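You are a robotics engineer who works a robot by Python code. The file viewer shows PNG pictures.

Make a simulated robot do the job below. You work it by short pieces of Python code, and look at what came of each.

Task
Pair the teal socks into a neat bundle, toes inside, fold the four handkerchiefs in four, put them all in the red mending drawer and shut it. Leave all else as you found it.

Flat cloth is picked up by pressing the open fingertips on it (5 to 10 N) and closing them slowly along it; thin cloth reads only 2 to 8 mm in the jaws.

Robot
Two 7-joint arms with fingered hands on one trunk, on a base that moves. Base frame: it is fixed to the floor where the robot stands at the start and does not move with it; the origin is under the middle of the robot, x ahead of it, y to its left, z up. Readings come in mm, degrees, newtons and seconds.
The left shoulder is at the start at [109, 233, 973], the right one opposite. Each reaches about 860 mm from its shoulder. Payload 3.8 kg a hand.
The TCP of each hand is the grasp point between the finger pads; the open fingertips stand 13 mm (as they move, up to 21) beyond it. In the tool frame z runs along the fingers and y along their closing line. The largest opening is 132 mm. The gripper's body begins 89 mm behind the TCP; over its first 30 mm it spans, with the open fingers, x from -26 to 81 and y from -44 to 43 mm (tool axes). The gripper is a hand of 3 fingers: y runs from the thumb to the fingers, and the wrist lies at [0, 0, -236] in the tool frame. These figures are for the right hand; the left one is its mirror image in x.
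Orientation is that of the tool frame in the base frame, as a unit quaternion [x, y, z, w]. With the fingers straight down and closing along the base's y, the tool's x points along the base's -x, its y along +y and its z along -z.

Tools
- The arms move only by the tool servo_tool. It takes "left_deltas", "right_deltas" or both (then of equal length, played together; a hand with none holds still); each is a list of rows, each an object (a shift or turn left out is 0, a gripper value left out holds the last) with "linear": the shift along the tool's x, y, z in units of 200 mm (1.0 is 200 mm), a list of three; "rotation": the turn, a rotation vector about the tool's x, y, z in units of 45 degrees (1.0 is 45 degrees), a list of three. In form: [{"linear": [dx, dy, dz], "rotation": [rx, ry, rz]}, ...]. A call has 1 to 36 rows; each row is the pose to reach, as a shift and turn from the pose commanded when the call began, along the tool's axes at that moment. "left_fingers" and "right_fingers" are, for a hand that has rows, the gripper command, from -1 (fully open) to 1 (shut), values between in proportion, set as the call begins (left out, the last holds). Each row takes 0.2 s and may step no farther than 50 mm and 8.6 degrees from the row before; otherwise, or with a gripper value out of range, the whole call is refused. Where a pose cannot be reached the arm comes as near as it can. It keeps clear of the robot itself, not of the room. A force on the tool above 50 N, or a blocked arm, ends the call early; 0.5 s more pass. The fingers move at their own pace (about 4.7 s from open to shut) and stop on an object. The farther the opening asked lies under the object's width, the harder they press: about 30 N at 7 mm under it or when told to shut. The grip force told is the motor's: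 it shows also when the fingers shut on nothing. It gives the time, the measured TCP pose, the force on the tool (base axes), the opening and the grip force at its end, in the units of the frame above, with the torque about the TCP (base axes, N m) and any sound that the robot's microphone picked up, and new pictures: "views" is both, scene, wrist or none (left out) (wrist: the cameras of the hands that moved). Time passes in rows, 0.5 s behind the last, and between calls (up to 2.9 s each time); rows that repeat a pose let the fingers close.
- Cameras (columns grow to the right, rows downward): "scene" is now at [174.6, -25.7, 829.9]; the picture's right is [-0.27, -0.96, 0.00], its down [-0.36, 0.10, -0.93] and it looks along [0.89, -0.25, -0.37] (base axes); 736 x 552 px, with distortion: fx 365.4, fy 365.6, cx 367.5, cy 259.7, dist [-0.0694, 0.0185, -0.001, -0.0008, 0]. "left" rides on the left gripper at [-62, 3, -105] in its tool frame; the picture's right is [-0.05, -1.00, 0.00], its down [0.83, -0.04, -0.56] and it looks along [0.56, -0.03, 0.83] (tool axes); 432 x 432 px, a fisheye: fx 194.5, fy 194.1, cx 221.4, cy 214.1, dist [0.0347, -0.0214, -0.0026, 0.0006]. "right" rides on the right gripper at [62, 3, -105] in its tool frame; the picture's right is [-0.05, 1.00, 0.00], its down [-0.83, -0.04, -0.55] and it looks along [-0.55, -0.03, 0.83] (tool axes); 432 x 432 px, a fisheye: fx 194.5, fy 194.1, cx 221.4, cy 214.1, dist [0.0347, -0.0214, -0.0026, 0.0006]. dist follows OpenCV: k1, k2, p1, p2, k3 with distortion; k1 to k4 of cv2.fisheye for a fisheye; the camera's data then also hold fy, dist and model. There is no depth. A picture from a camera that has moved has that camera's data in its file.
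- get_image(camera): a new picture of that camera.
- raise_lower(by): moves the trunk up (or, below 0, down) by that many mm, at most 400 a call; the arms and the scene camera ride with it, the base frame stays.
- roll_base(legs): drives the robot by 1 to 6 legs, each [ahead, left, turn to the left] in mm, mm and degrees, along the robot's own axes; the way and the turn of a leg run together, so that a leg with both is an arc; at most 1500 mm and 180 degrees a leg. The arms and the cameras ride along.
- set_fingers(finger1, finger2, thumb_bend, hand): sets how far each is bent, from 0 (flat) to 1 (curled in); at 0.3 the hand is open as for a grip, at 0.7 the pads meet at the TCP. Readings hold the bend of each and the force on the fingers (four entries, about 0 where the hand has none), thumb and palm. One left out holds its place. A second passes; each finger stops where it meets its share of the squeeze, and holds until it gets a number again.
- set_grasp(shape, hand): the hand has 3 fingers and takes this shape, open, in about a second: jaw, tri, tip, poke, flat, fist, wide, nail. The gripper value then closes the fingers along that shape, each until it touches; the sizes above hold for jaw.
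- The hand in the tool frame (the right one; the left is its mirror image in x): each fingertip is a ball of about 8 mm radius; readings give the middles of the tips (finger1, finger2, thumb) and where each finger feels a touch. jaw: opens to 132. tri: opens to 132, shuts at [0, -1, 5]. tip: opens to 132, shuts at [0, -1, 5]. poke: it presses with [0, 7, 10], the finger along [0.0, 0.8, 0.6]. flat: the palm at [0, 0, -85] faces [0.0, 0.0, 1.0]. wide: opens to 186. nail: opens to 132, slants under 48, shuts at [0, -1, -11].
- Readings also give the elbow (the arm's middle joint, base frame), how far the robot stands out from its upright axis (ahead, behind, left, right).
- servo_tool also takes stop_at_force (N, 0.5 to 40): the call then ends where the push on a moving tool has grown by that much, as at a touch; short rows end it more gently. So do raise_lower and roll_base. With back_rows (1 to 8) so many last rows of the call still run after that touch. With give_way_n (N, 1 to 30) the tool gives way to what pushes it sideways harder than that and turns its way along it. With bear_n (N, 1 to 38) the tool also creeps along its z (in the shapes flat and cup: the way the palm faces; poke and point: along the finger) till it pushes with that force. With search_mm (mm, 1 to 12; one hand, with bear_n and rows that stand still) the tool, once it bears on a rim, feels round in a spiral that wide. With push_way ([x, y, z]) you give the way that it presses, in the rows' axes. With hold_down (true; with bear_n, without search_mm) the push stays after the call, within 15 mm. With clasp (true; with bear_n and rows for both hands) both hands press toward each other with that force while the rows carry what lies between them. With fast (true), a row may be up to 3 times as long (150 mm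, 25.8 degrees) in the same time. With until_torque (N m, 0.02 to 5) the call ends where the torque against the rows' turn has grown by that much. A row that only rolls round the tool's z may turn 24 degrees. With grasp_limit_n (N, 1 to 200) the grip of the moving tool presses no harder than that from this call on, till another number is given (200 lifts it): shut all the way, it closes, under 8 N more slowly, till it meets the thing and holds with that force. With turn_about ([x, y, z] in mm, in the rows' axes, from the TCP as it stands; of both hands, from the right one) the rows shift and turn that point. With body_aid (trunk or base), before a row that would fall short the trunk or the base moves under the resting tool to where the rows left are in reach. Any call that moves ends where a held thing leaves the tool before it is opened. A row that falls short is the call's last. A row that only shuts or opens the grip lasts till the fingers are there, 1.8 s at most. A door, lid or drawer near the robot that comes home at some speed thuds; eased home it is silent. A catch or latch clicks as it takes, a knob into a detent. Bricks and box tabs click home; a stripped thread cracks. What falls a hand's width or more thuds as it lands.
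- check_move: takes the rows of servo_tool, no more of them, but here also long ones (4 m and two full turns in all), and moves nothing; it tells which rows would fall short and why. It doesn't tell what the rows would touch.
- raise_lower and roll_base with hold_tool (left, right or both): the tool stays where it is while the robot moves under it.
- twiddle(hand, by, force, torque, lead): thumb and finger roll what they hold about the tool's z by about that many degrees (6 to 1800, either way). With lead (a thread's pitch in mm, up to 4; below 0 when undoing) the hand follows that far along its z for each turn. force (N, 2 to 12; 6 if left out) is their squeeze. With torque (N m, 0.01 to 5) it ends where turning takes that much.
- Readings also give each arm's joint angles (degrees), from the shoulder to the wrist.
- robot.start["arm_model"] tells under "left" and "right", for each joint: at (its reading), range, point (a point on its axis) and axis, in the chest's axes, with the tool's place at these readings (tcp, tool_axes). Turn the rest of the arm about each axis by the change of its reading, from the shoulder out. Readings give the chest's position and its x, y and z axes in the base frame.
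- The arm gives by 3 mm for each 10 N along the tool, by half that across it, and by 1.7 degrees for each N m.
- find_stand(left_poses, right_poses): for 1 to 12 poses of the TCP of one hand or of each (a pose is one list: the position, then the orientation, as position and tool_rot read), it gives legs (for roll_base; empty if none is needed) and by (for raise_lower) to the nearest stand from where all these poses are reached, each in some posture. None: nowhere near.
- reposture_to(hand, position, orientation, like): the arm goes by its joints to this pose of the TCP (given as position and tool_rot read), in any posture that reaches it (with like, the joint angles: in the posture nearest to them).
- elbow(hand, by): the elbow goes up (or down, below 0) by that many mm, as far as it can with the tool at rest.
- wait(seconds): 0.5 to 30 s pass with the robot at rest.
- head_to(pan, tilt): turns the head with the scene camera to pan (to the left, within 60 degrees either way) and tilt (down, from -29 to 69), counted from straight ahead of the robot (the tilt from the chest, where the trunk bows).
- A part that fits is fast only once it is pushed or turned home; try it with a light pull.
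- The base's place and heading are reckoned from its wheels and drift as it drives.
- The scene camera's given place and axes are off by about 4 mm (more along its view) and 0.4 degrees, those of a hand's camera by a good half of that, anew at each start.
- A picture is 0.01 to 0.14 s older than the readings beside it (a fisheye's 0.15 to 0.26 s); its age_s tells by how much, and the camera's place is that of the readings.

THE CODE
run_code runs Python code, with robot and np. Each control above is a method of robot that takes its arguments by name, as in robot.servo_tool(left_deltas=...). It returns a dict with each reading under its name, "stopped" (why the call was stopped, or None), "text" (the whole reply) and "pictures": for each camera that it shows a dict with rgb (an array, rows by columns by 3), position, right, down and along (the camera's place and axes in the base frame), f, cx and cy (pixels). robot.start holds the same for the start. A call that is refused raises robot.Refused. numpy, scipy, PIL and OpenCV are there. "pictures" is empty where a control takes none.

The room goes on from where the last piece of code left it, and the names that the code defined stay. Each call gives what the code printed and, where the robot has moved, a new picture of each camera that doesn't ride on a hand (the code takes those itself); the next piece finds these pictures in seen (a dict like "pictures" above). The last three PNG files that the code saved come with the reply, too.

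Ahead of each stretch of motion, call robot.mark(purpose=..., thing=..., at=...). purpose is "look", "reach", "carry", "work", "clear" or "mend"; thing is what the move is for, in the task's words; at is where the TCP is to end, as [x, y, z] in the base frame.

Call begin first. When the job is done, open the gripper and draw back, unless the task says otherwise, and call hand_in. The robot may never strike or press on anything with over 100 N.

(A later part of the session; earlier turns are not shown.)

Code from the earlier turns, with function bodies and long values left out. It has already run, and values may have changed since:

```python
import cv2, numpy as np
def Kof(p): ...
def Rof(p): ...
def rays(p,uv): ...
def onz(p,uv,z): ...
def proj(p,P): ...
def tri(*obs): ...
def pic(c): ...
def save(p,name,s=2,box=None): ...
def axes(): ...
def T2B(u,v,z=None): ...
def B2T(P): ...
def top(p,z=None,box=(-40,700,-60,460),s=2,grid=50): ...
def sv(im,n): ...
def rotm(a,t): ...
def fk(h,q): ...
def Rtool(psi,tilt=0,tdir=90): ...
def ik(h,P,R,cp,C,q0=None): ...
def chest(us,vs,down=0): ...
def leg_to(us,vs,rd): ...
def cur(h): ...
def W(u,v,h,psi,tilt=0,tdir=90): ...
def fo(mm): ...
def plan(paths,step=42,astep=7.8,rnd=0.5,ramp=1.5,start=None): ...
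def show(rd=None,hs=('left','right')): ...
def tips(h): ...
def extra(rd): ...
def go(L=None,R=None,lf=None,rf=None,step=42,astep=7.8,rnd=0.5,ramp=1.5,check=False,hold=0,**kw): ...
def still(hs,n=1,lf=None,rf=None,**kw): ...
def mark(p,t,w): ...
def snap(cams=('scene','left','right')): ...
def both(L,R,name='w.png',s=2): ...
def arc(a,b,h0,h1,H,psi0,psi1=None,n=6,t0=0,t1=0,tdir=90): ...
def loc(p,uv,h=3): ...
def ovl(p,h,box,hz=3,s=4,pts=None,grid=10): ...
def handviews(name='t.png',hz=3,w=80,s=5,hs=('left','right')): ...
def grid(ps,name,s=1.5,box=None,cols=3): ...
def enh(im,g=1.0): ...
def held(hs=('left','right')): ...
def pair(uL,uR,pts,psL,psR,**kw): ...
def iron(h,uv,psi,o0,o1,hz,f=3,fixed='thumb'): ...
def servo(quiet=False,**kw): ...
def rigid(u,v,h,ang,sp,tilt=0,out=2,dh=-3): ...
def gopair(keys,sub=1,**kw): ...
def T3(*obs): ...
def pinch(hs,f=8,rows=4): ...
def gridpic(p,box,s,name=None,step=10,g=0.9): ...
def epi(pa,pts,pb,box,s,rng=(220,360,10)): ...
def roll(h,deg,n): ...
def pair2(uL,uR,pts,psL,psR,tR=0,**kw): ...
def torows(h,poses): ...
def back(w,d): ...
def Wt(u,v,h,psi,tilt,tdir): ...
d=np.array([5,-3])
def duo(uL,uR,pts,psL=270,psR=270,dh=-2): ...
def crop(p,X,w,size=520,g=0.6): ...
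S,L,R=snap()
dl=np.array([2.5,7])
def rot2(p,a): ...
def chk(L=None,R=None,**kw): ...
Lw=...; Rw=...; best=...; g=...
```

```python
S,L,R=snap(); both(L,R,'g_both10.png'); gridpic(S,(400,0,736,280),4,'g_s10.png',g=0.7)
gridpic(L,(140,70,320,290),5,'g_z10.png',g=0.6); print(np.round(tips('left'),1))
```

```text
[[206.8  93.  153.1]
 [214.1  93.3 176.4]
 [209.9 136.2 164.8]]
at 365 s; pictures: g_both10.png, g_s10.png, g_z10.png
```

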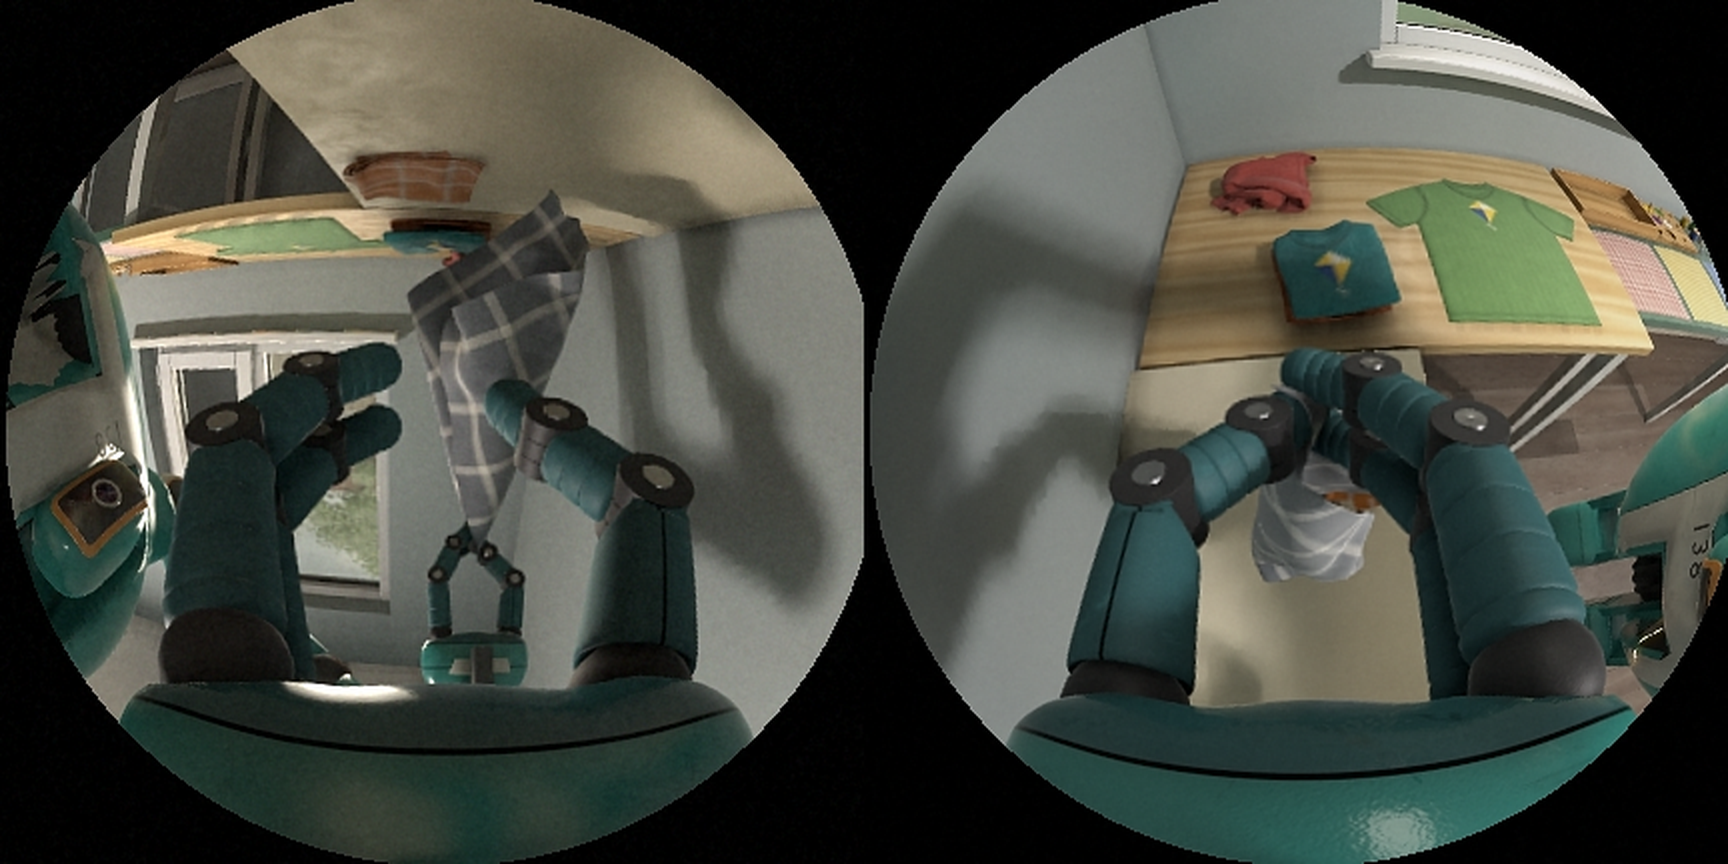

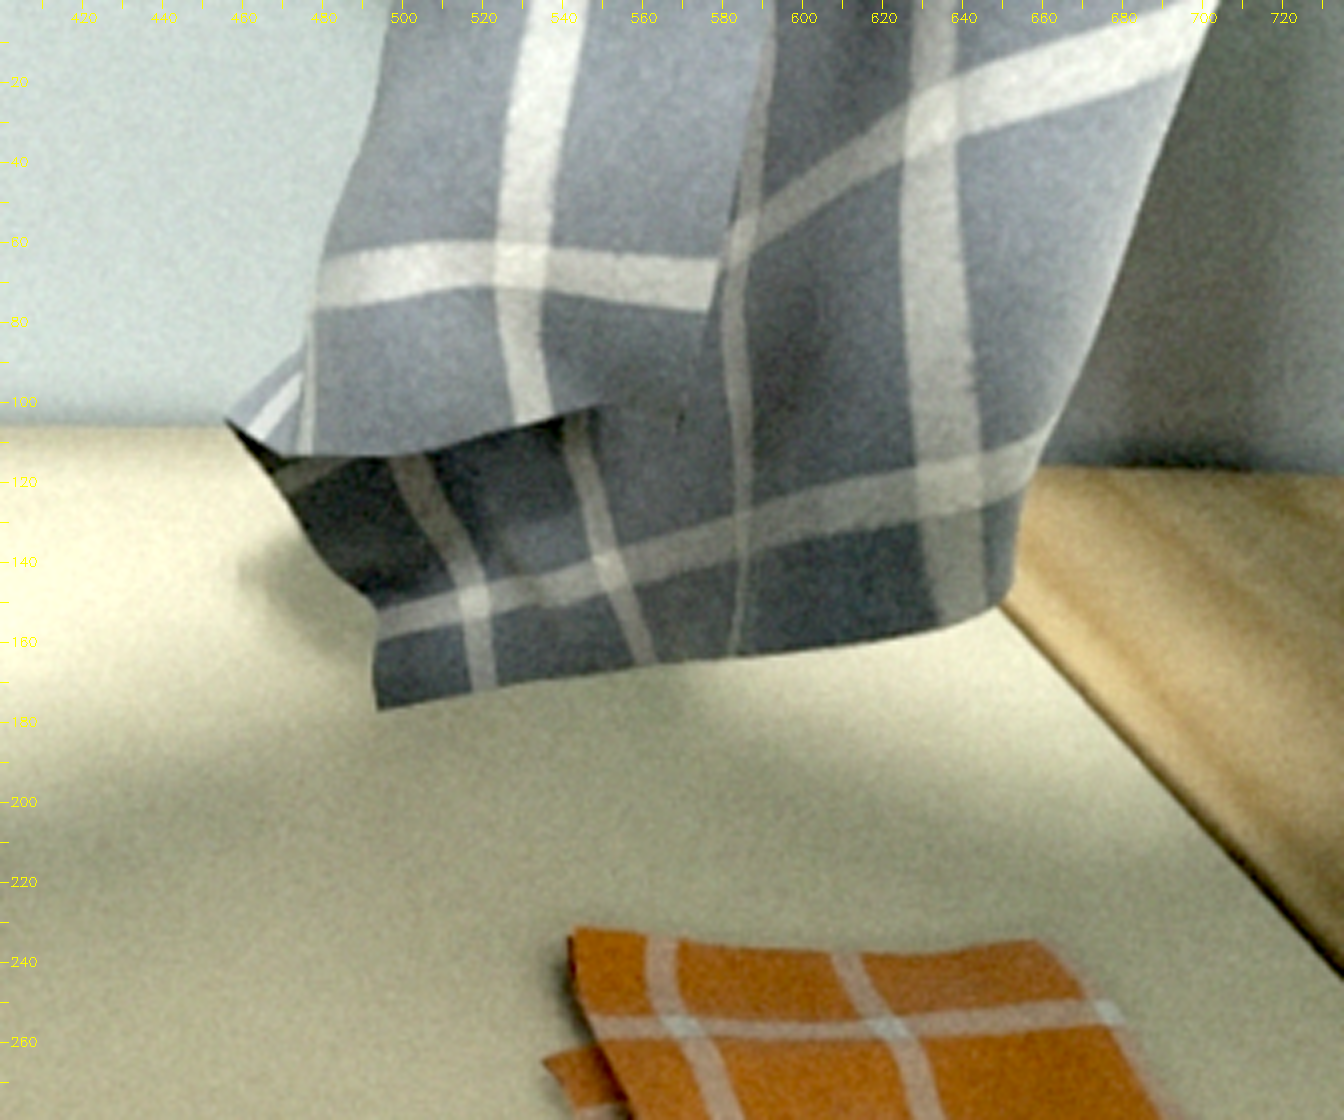

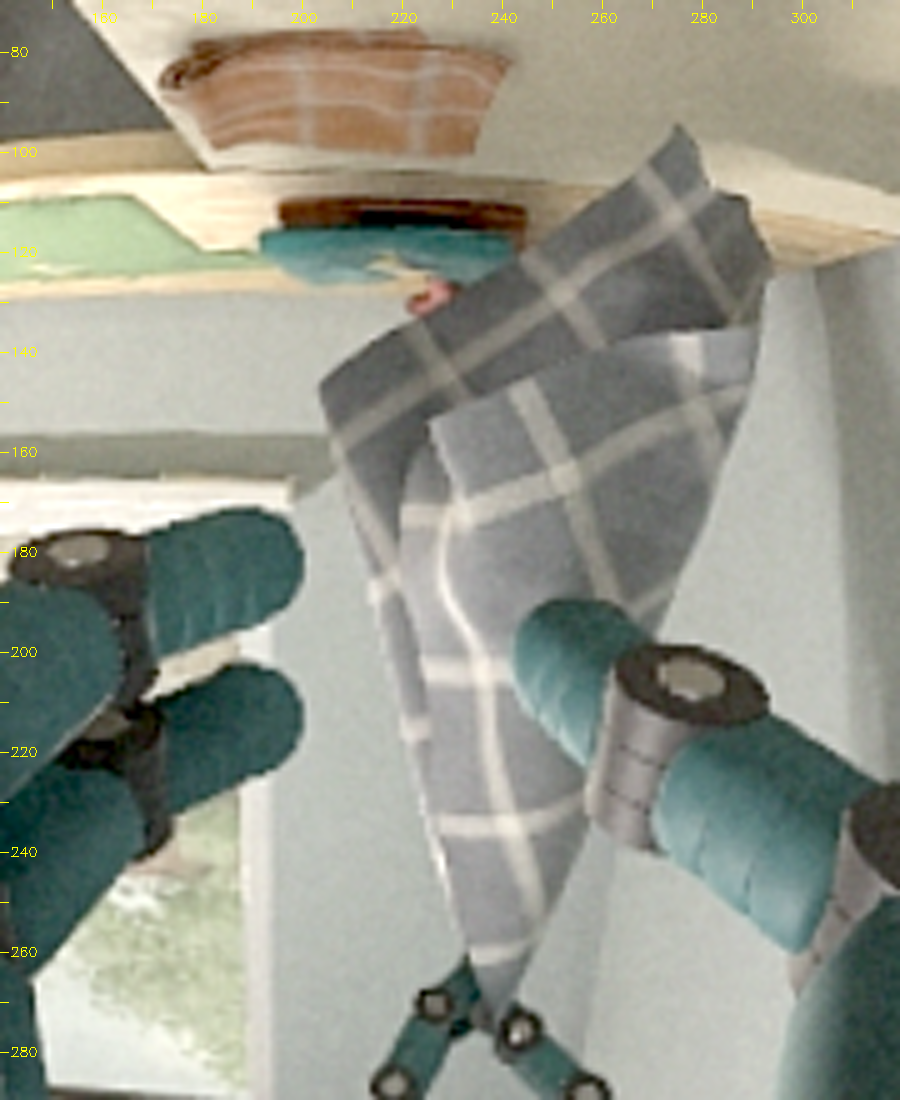

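```python
res=[]
for r,tl,(u,v) in ((-115,40,(420,70)),(-115,34,(420,90)),(-115,34,(400,105)),(-110,38,(430,85)),(-125,36,(400,80)),(-125,42,(380,70)),(-135,42,(360,90))):
    Rw=[Wt((405+u)/2,(150+v)/2-12,350,268+r/2,(55+tl)/2-3,-2+r/2),Wt(u,v,350,268+r,tl,-2+r)]
    print(r,tl,u,v,np.round(np.array([u,v])+rot2((-22,-26),r)),'R:',chk(R=Rw,astep=7)[:120])
for az,tl,(u,v) in ((40,78,(405,100)),(35,78,(390,105)),(30,78,(375,105)),(45,78,(400,120)),(25,78,(360,115))):
    g=Wt(u,v,157,270+az,tl,az)
    print(az,u,v,'L:',chk(L=[back(g,62),g])[:120])
```

```text
-115 40 420 70 [406. 101.] R: every row is in reach
-115 34 420 90 [406. 121.] R: every row is in reach
-115 34 400 105 [386. 136.] R: every row is in reach
-110 38 430 85 [413. 115.] R: every row is in reach
-125 36 400 80 [391. 113.] R: every row is in reach
-125 42 380 70 [371. 103.] R: every row is in reach
-135 42 360 90 [357. 124.] R: right hand would fall short: row 7, 8, 9, 10, 11, 12, 13 (row 7: joint 3, 6 at its end (1 is at the shoulder); short by 
40 405 100 L: every row is in reach
35 390 105 L: every row is in reach
30 375 105 L: every row is in reach
45 400 120 L: every row is in reach
25 360 115 L: every row is in reach
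at 365 s; pictures: scene
```

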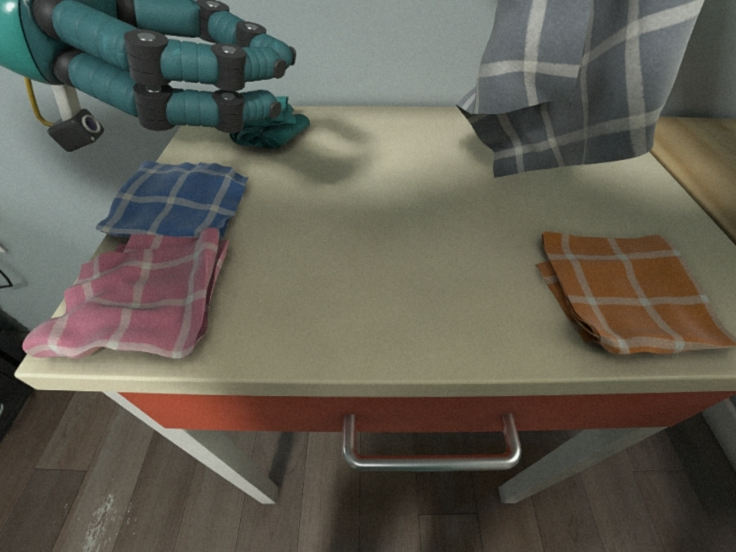

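```python
P3={}
for n,s_,l_ in (('c1',(519,149),(274,111)),('c2',(551,141),(251,129)),('c3',(585,130),(228,145)),('c4',(637,120),(207,160)),('c4up',(633,27),(217,186)),('Z2s',(577,70),(220,172.5)),('cross',(530,65),(229,172)),('bend',(478,113),(226,154)),('bendup',(480,70),(232,173)),('bot',(494,177),(275,94))):
    X,e=T3((S,np.array(s_)+dl),(L,l_)); P3[n]=X; print(n,X,e)
print('Z2',T3((S,np.array((570,106))+d),(R,(256,257))))
gridpic(R,(185,215,275,300),10,'g_r10.png',g=0.8)
```

```text
c1 [420.7 201.8  54.1] [1.6, 1.6]
c2 [427.7 163.8  88.1] [0.1, 0.1]
c3 [428.1 126.2 119.4] [0.4, 0.4]
c4 [434.2  90.8 147. ] [0.1, 0.1]
c4up [418.2 110.9 191.3] [0.9, 0.9]
Z2s [397.8 114.7 165.6] [0.8, 0.8]
cross [373.3 127.8 162.4] [1.3, 1.3]
bend [343.8 120.3 134.8] [0.4, 0.4]
bendup [341.8 129.5 159.5] [0.1, 0.1]
bot [401.4 196.1  26.9] [0.7, 0.7]
Z2 (array([395.2, 104.8, 154.5]), [0.3, 0.3])
at 365 s; pictures: g_r10.png
```

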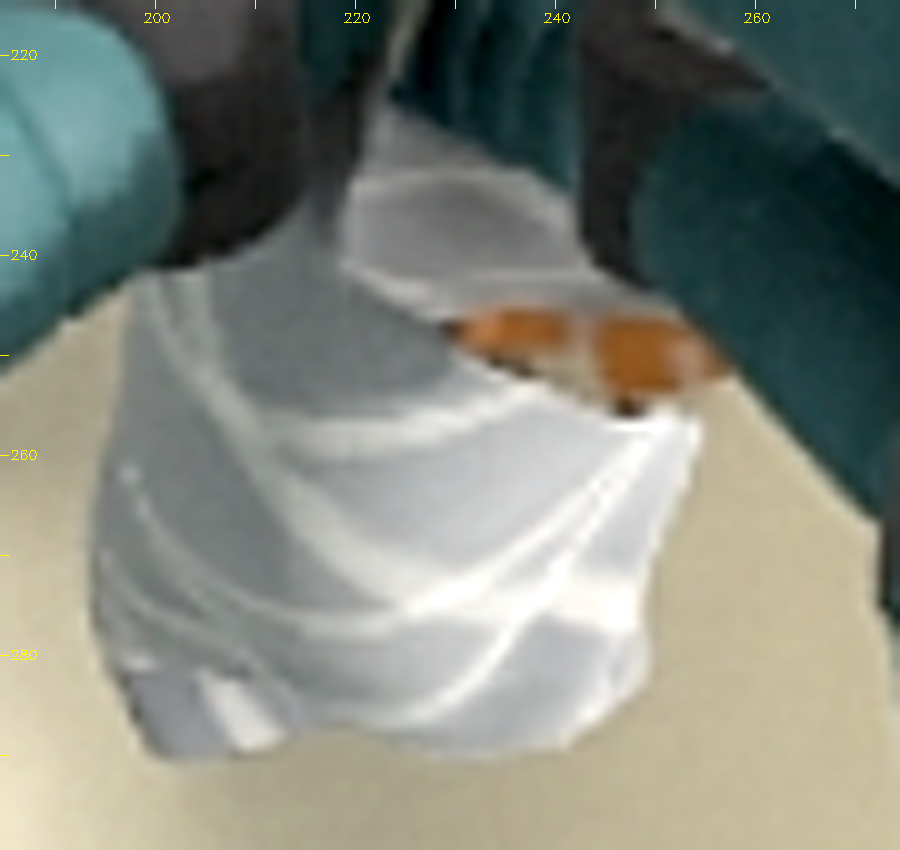

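```python
Rw=[Wt(400,146,358,313,55,43),Wt(395,138,364,358,55,88),Wt(390,128,365,403,54,133),Wt(388,120,365,450,52,180)]
Lw=[Wt(215,113,168,272,75,2),Wt(220,112,170,274,76,4),Wt(226,111,172,277,77,7),Wt(232,110,174,280,78,10)]
c=go(L=Lw,R=Rw,astep=11,check=True)
if 'every row is in reach' in c['text']:
    mark('work','gray handkerchief',Rw[-1])
    go(L=Lw,R=Rw,astep=11,fast=True,ramp=3); held(['right'])
```

```text
19 rows: right hand would fall short: row 11, 12, 13, 14 (row 11: joint 1, 4 at its end (1 is at the shoulder); short by 3.0 mm and 9.0 degrees; another posture of the arm reaches the last pose; with body_aid the robot looks for a place from which the rows are in reach)
left fingertips at the last pose, as now bent (base frame): [[572.0, -80.0, 941.0], [574.0, -84.0, 964.0], [611.0, -63.0, 952.0]]
right fingertips at the last pose, as now bent (base frame): [[642.0, -214.0, 1153.0], [649.0, -225.0, 1132.0], [642.0, -222.0, 1144.0]]
at 365 s; pictures: scene
```

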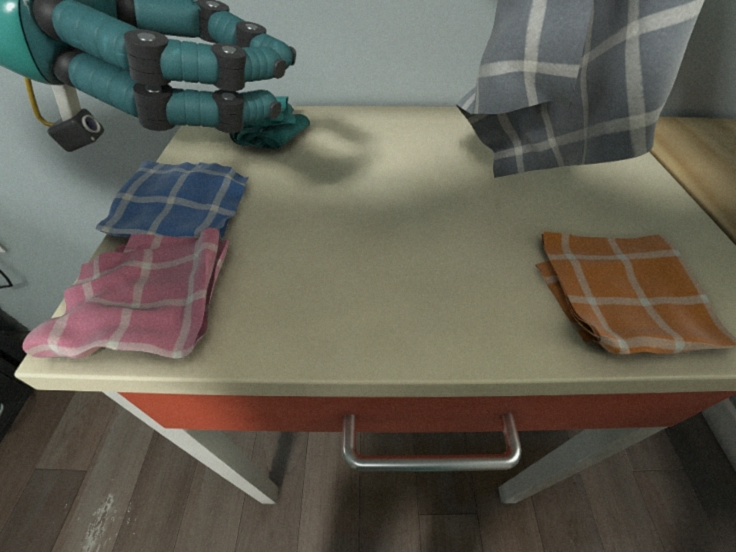

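```python
for vm,tl in ((200,52),(225,50),(200,44)):
    Rw=[Wt(400,(150+vm)/2+12,358,313,tl,43),Wt(390,vm,364,358,tl,88),Wt(385,vm-15,365,403,tl,133),Wt(388,125,365,450,52,180)]
    t=chk(L=Lw,R=Rw,astep=11,ramp=3); print(vm,tl,t)
    if 'every row' in t:
        mark('work','gray handkerchief',Rw[-1])
        go(L=Lw,R=Rw,astep=11,fast=True,ramp=3); held(['right']); break
```

```text
200 52 every row is in reach
l uvh [226.6 108.7 175.8] psi 280 tilt 78 open 27.0 grip 0.0 F [1.3, 0.6, 0.5] q [57, 69, -72, 115, -1, 19, -25]
r uvh [391.4 125.  368. ] psi 90 tilt 52 open 0.0 grip 29.6 F [-0.2, 1.2, 1.0] q [109, 86, -89, 108, -26, 54, -153]
  t 369.3 stopped None chest z 1175.7
at 369 s; pictures: scene
```

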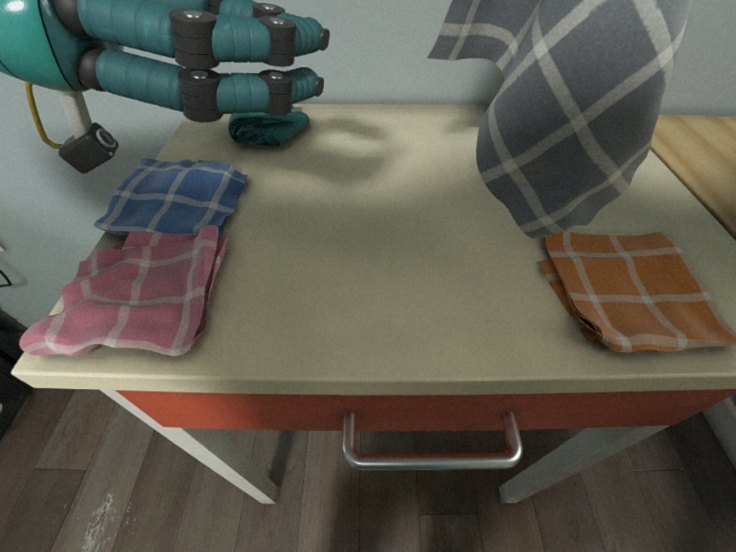

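```python
S,L,R=snap(); both(L,R,'g_both11.png'); gridpic(S,(390,0,570,130),6,'g_s11.png',g=0.7)
gridpic(L,(170,90,330,290),5,'g_z11.png',g=0.6); print(np.round(tips('left'),1))
```

```text
[[232.5  88.5 163.3]
 [237.9  89.9 187. ]
 [226.8 131.4 174.9]]
at 373 s; pictures: g_both11.png, g_s11.png, g_z11.png
```

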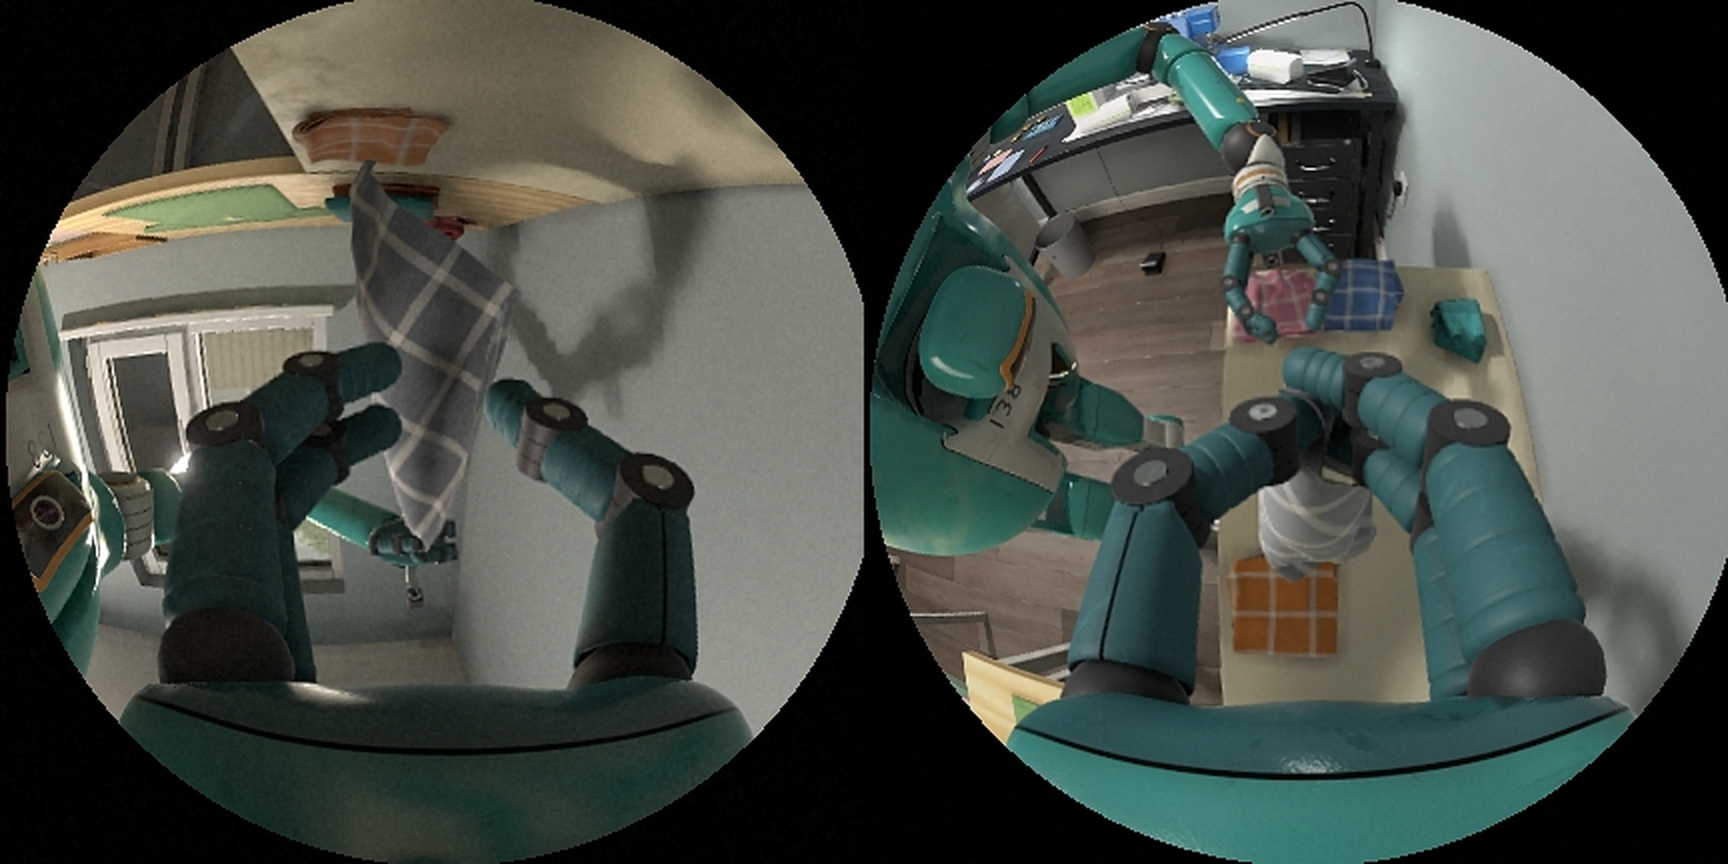

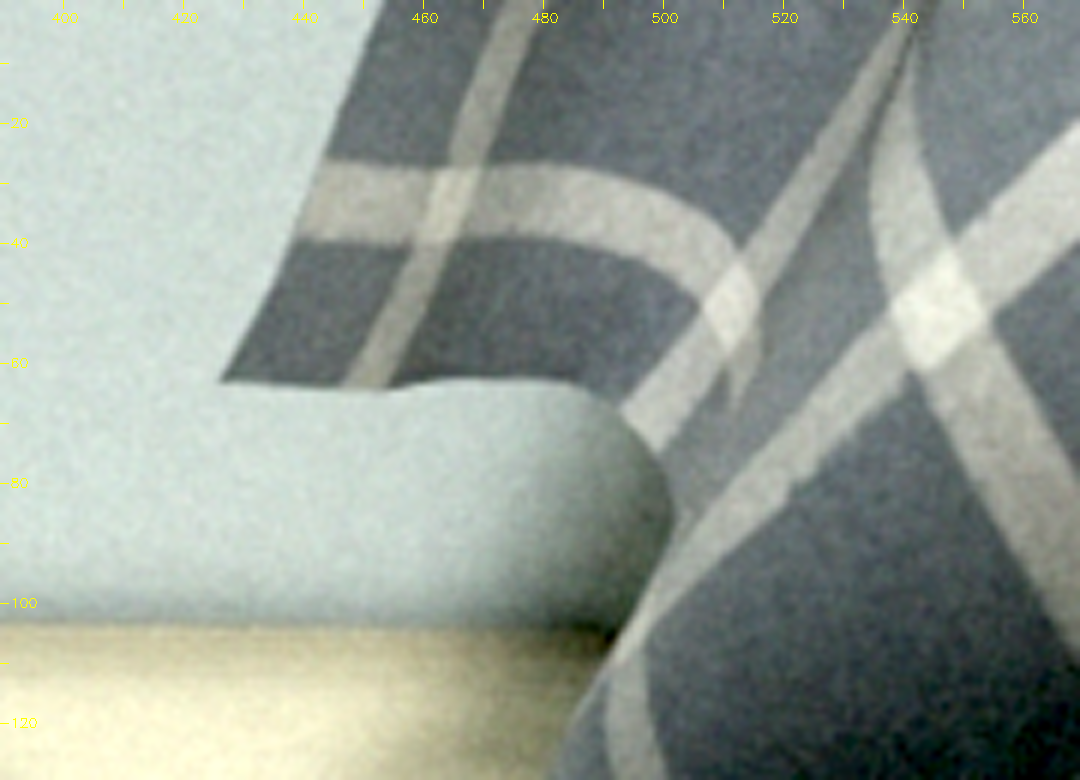

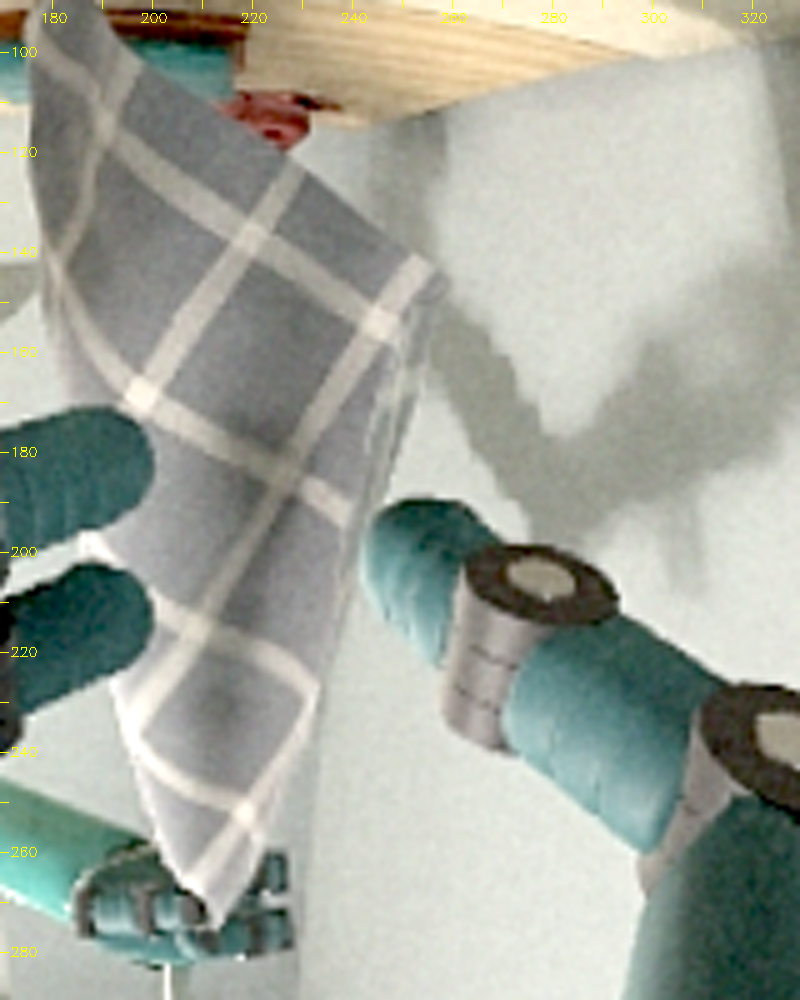

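```python
S_g11,L_g11=S,L
for l_ in ((250,150),(249,154),(248,158),(247,162)): print('Z1',l_,T3((S,np.array((426,63))+dl),(L,l_)))
for l_ in ((254,150),(253,154)): print('bs',l_,T3((S,np.array((451,64))+dl),(L,l_)))
for l_ in ((245,172),(244,177)): print('es',l_,T3((S,np.array((441,33))+dl),(L,l_)))
print('c4',T3((S,np.array((511,50))+dl),(L,(246,154))),T3((S,np.array((496,70))+dl),(L,(254,143))))
gridpic(L,(225,130,275,210),12,'g_z12.png',g=1.0)
```

```text
Z1 (250, 150) (array([311.1, 155.6, 147.8]), [2.4, 2.4])
Z1 (249, 154) (array([310.4, 153.8, 150.4]), [0.5, 0.5])
Z1 (248, 158) (array([309.6, 152. , 152.9]), [1.3, 1.3])
Z1 (247, 162) (array([308.8, 150.2, 155.5]), [3.1, 3.1])
bs (254, 150) (array([330.8, 166.3, 146. ]), [0.1, 0.1])
bs (253, 154) (array([329.8, 164.2, 148.8]), [2.1, 2.1])
es (245, 172) (array([318. , 153.3, 170.6]), [0.0, 0.0])
es (244, 177) (array([316.7, 151.2, 173.7]), [2.5, 2.5])
c4 (array([374.9, 171.6, 154.5]), [0.2, 0.2]) (array([370. , 179.9, 137.5]), [0.6, 0.6])
at 373 s; pictures: g_z12.png
```

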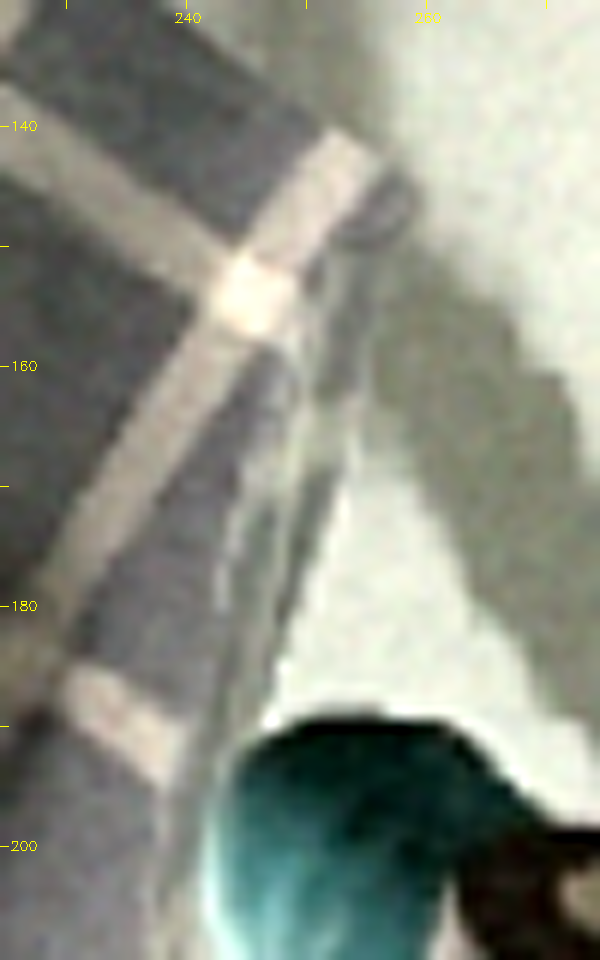

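```python
g=Wt(332,162,161,288,80,18)
mark('reach','gray handkerchief',g)
go(L=[back(g,48)],step=28)
S,L,R=snap()
a=gridpic(L,(180,120,280,250),6,g=0.9); c=gridpic(S,(380,10,510,140),6,g=0.8)
sv(np.concatenate([a,c],1),'g_z13.png'); print(np.round(tips('left'),1))
```

```text
l uvh [282.6 146.5 169.6] psi 288 tilt 80 open 27.0 grip 0.0 F [1.9, 0.8, 0.4] q [56, 58, -68, 112, -1, 5, -26]
  t 373.9 stopped None chest z 1175.7
[[291.6 127.5 157. ]
 [295.9 129.1 180.9]
 [279.8 169.1 169.1]]
at 374 s; pictures: scene, g_z13.png
```

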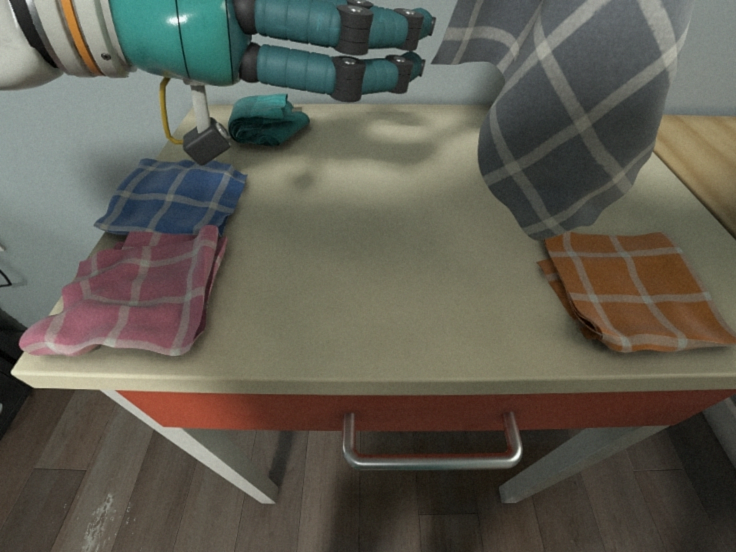

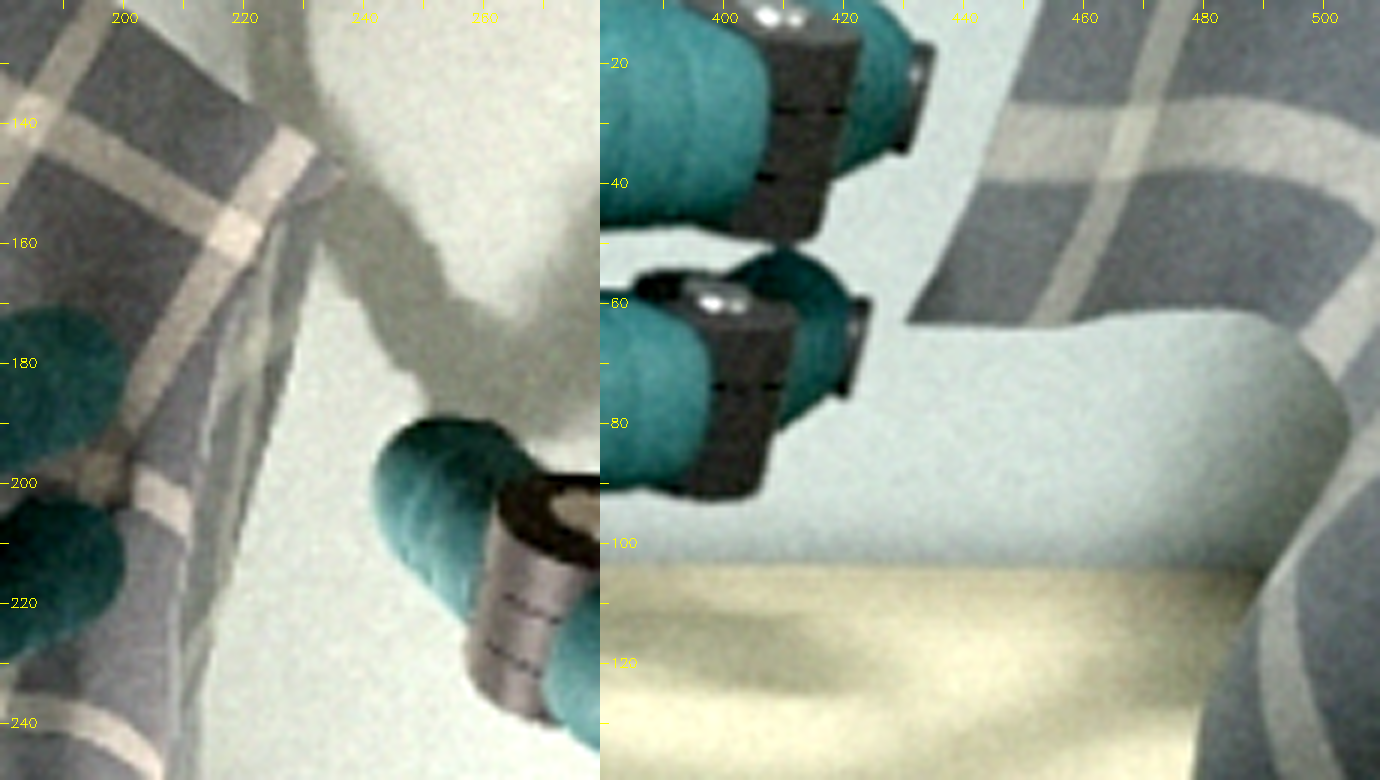

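```python
for l_ in ((232,153),(231,158),(226,156)): print(l_,T3((S,np.array((430.5,63))+dl),(L,l_)))
Z,e=T3((S,np.array((430.5,63))+dl),(L,(230,155)))
tg=Z+np.array([20.5,3,13]); print(tg)
if np.linalg.norm(tg-[332,162,161])<10:
    g=Wt(*tg,288,80,18)
    mark('reach','gray handkerchief',g)
    go(L=[g],step=16,quiet=True)
    L1=pic('left')
    mark('work','gray handkerchief',g)
    still(['left'],1,lf=0)
    S,L,R=snap()
    a=gridpic(L1,(160,120,290,270),4,g=0.6); a2=gridpic(L,(160,120,290,270),4,g=0.6); b=gridpic(S,(400,0,530,150),4,g=0.8)
    sv(np.concatenate([a,a2,b],1),'g_z14.png')
    tl,tr=np.mean(tips('left'),0),np.mean(tips('right'),0); print(tl,tr,np.linalg.norm(tl-tr))
```

```text
(232, 153) (array([316.3, 166.5, 144.2]), [2.0, 2.0])
(231, 158) (array([315.5, 164.8, 146.5]), [0.4, 0.4])
(226, 156) (array([315.3, 161.2, 146.3]), [1.8, 1.8])
[336.3 167.5 158.3]
l uvh [331.7 164.8 159.2] psi 288 tilt 80 open 0.0 grip 29.7 F [1.7, 0.8, 0.4] q [60, 49, -71, 105, -1, 3, -26]
  t 377.8 stopped None chest z 1175.7
[336.7 164.  158.7] [387.9 126.8 365.1] 215.90342485102
at 378 s; pictures: scene, g_z14.png
```

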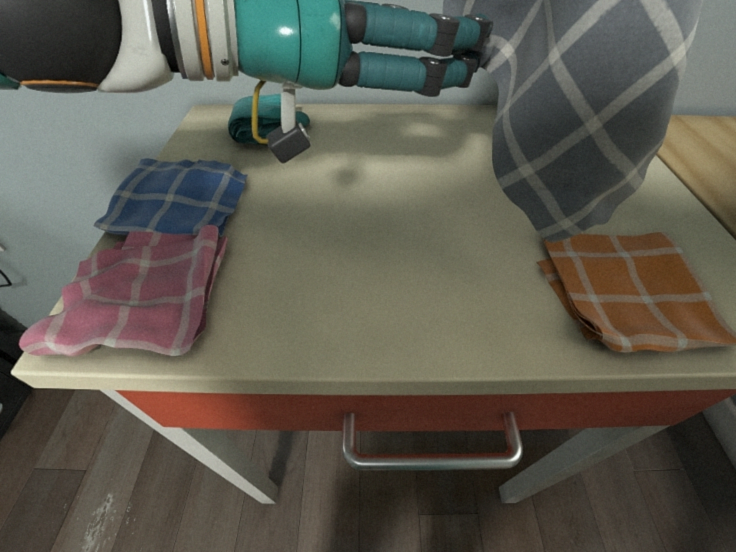

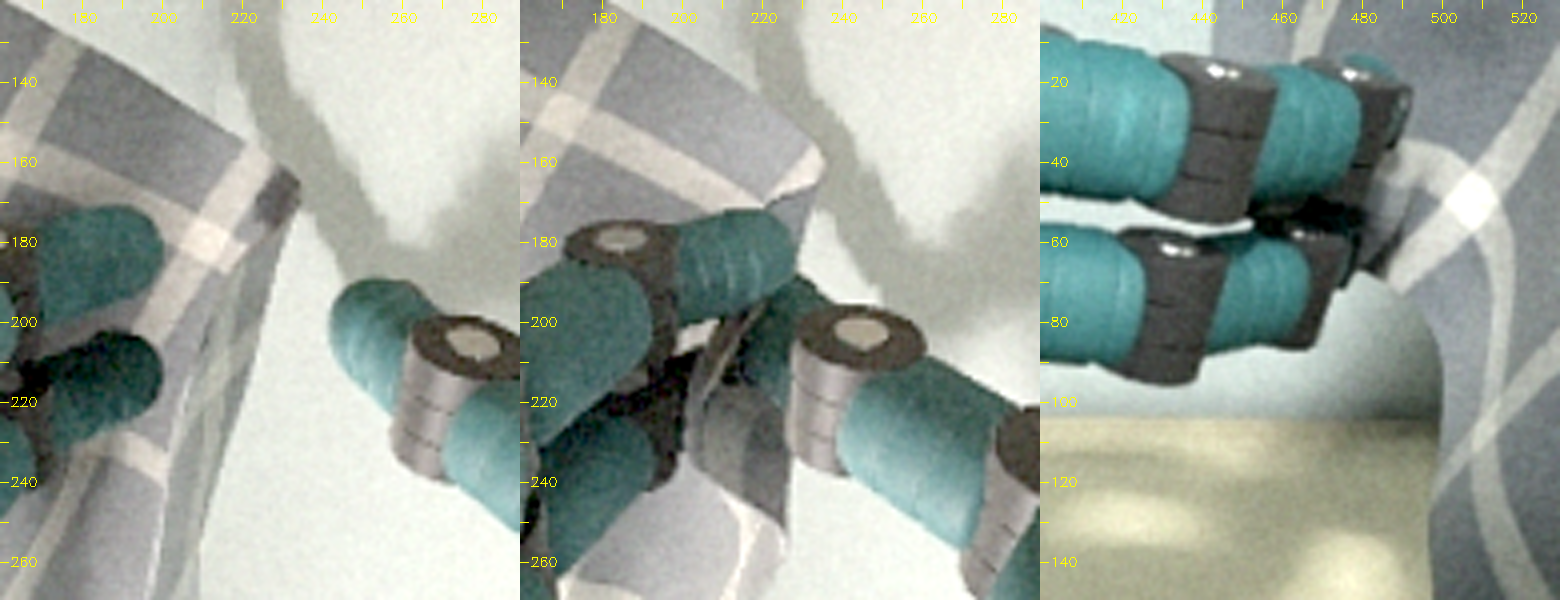

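```python
for trE,psE in ((75,442),(68,440),(60,440)):
    Lw=[];Rw=[]
    for th,pr in ((28,(392,118,355)),(45,(395,104,345)),(62,(397,86,325)),(78,(398,68,292)),(90,(398,56,258))):
        k=(th-14)/76; dd=209-2*k; s,c_=np.sin(np.radians(th)),np.cos(np.radians(th)); dv=36*(1-k)**1.5
        dd=np.sqrt(dd*dd-dv*dv)
        Lw.append(Wt(pr[0]-dd*s,pr[1]+dv,pr[2]-dd*c_-2*k,288-18*k,80-78*k,18*(1-k)))
        ps=450+(psE-450)*k; Rw.append(Wt(*pr,ps,52+(trE-52)*k,ps-270))
    t=chk(L=Lw,R=Rw,step=30); print(trE,t)
    if 'every row' in t:
        mark('work','gray handkerchief',Lw[-1])
        go(L=Lw,R=Rw,step=30); held(); break
S,L,R=snap(); both(L,R,'g_both15.png')
```

```text
75 every row is in reach
l uvh [190.8  56.4 262.2] psi 270 tilt 2 open 0.0 grip 30.2 F [0.8, -0.2, -0.4] q [160, 35, -144, 118, -21, 39, 43]
r uvh [403.4  55.7 259.1] psi 82 tilt 75 open 0.0 grip 30.1 F [0.3, 1.7, 1.3] q [28, 85, -30, 125, -26, 36, -172]
  t 382.2 stopped None chest z 1178.0
at 383 s; pictures: scene, g_both15.png
```

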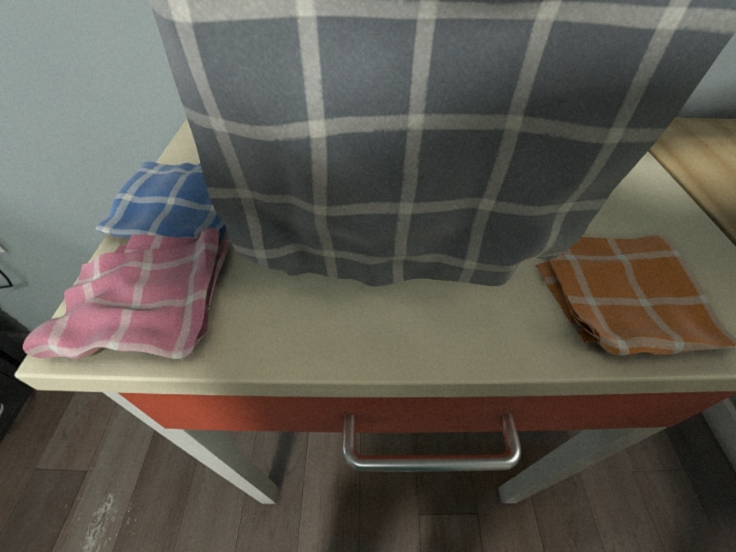

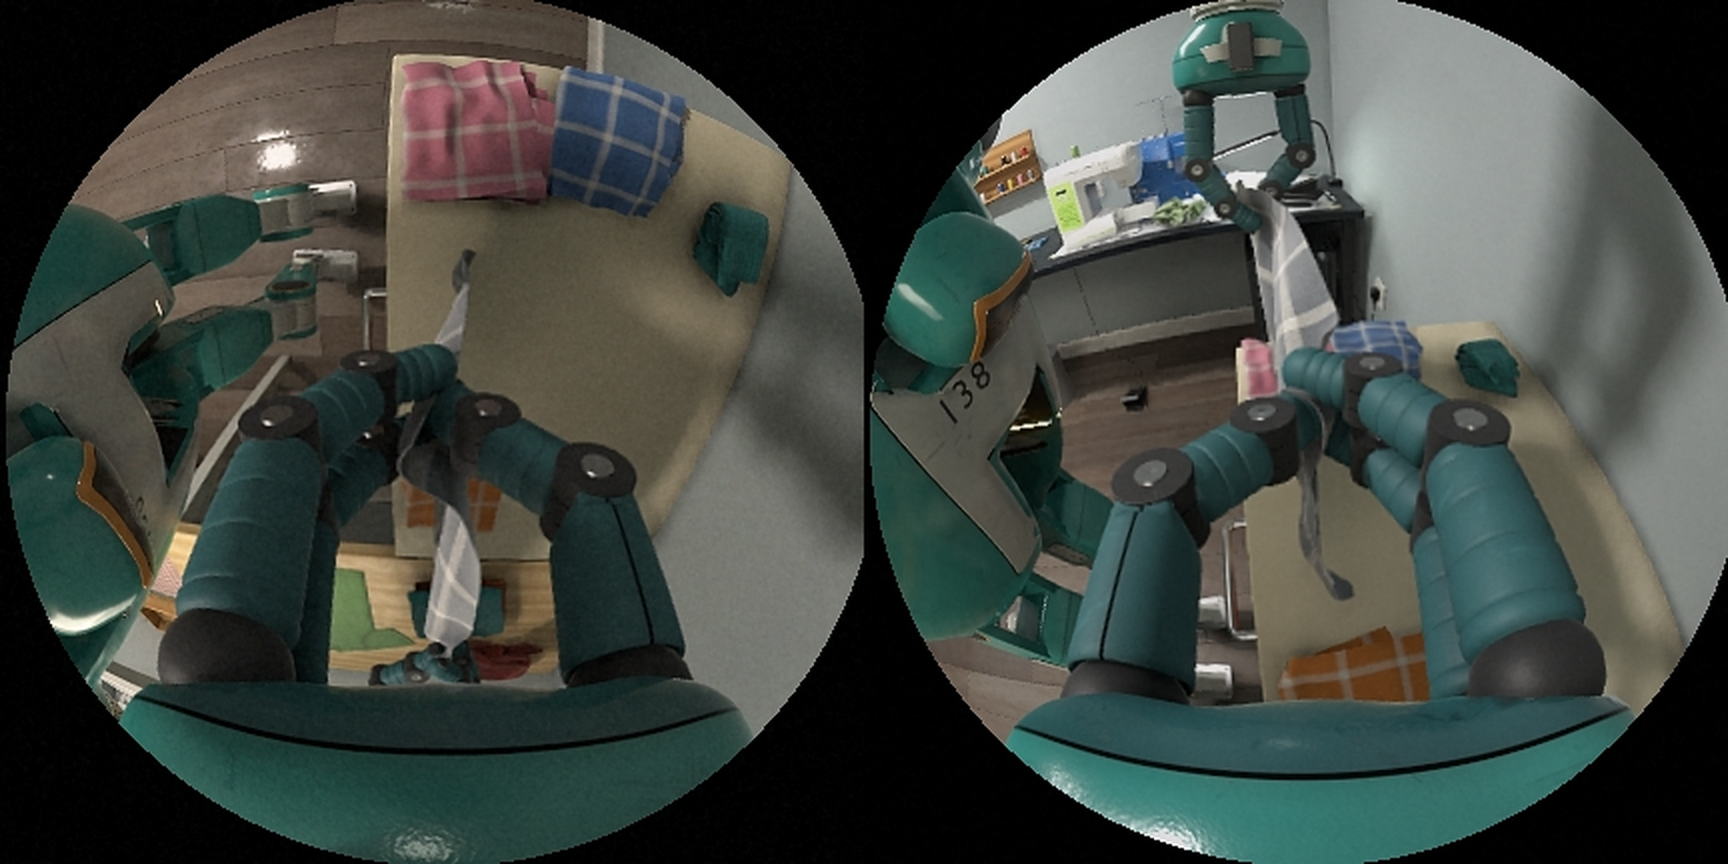

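```python
print(T3((S,(231,246)),(L,(236,126))))
pts=[(62,242,0.5),(95,225,1),(140,190,1),(178,145,1),(196,108,1)]
Lw=[Wt(191-16*k,v,h-2,270) for v,h,k in pts]
Rw=[Wt(398-15*k,v,h,442+i,75-3*i,172+i) for i,(v,h,k) in enumerate(pts)]
c=go(L=Lw,R=Rw,step=22,check=True)
if 'every row is in reach' in c['text']:
    mark('work','gray handkerchief',Rw[-1])
    go(L=Lw,R=Rw,step=22); held()
    S,L,R=snap(); both(L,R,'g_both16.png'); sv(ovl(S,None,(120,440,0,240),3,3),'g_top16.png')
```

```text
(array([171.7,  75.5,  63.5]), [5.7, 5.7])
Traceback (most recent call last):
  File "code165", line 3, in <module>
    Lw=[Wt(191-16*k,v,h-2,270) for v,h,k in pts]
        ~~^^^^^^^^^^^^^^^^^^^^
TypeError: Wt() missing 2 required positional arguments: 'tilt' and 'tdir'
at 383 s; pictures: none, as the robot has not moved
```

```python
Lw=[Wt(191-16*k,v,h-2,270,0,90) for v,h,k in pts]
Rw=[Wt(398-15*k,v,h,442+i,75-3*i,172+i) for i,(v,h,k) in enumerate(pts)]
c=go(L=Lw,R=Rw,step=22,check=True)
if 'every row is in reach' in c['text']:
    mark('work','gray handkerchief',Rw[-1])
    go(L=Lw,R=Rw,step=22); held()
    S,L,R=snap(); both(L,R,'g_both16.png'); sv(ovl(S,None,(120,440,0,240),3,3),'g_top16.png')
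```

```text
12 rows: every row is in reach
left fingertips at the last pose, as now bent (base frame): [[651.0, 15.0, 883.0], [658.0, -8.0, 883.0], [658.0, 5.0, 885.0]]
right fingertips at the last pose, as now bent (base frame): [[714.0, -190.0, 897.0], [721.0, -197.0, 874.0], [716.0, -197.0, 887.0]]
l uvh [175.1 195.3 110.2] psi 270 tilt 0 open 0.0 grip 29.7 F [0.2, -0.1, -0.3] q [121, 33, -130, 86, -51, 47, 51]
r uvh [386.1 195.8 110.7] psi 86 tilt 63 open 0.0 grip 29.7 F [0.1, 1.6, 1.4] q [48, 55, -45, 84, -53, 55, -169]
  t 387.0 stopped None chest z 1177.9
at 387 s; pictures: scene, g_both16.png, g_top16.png
```

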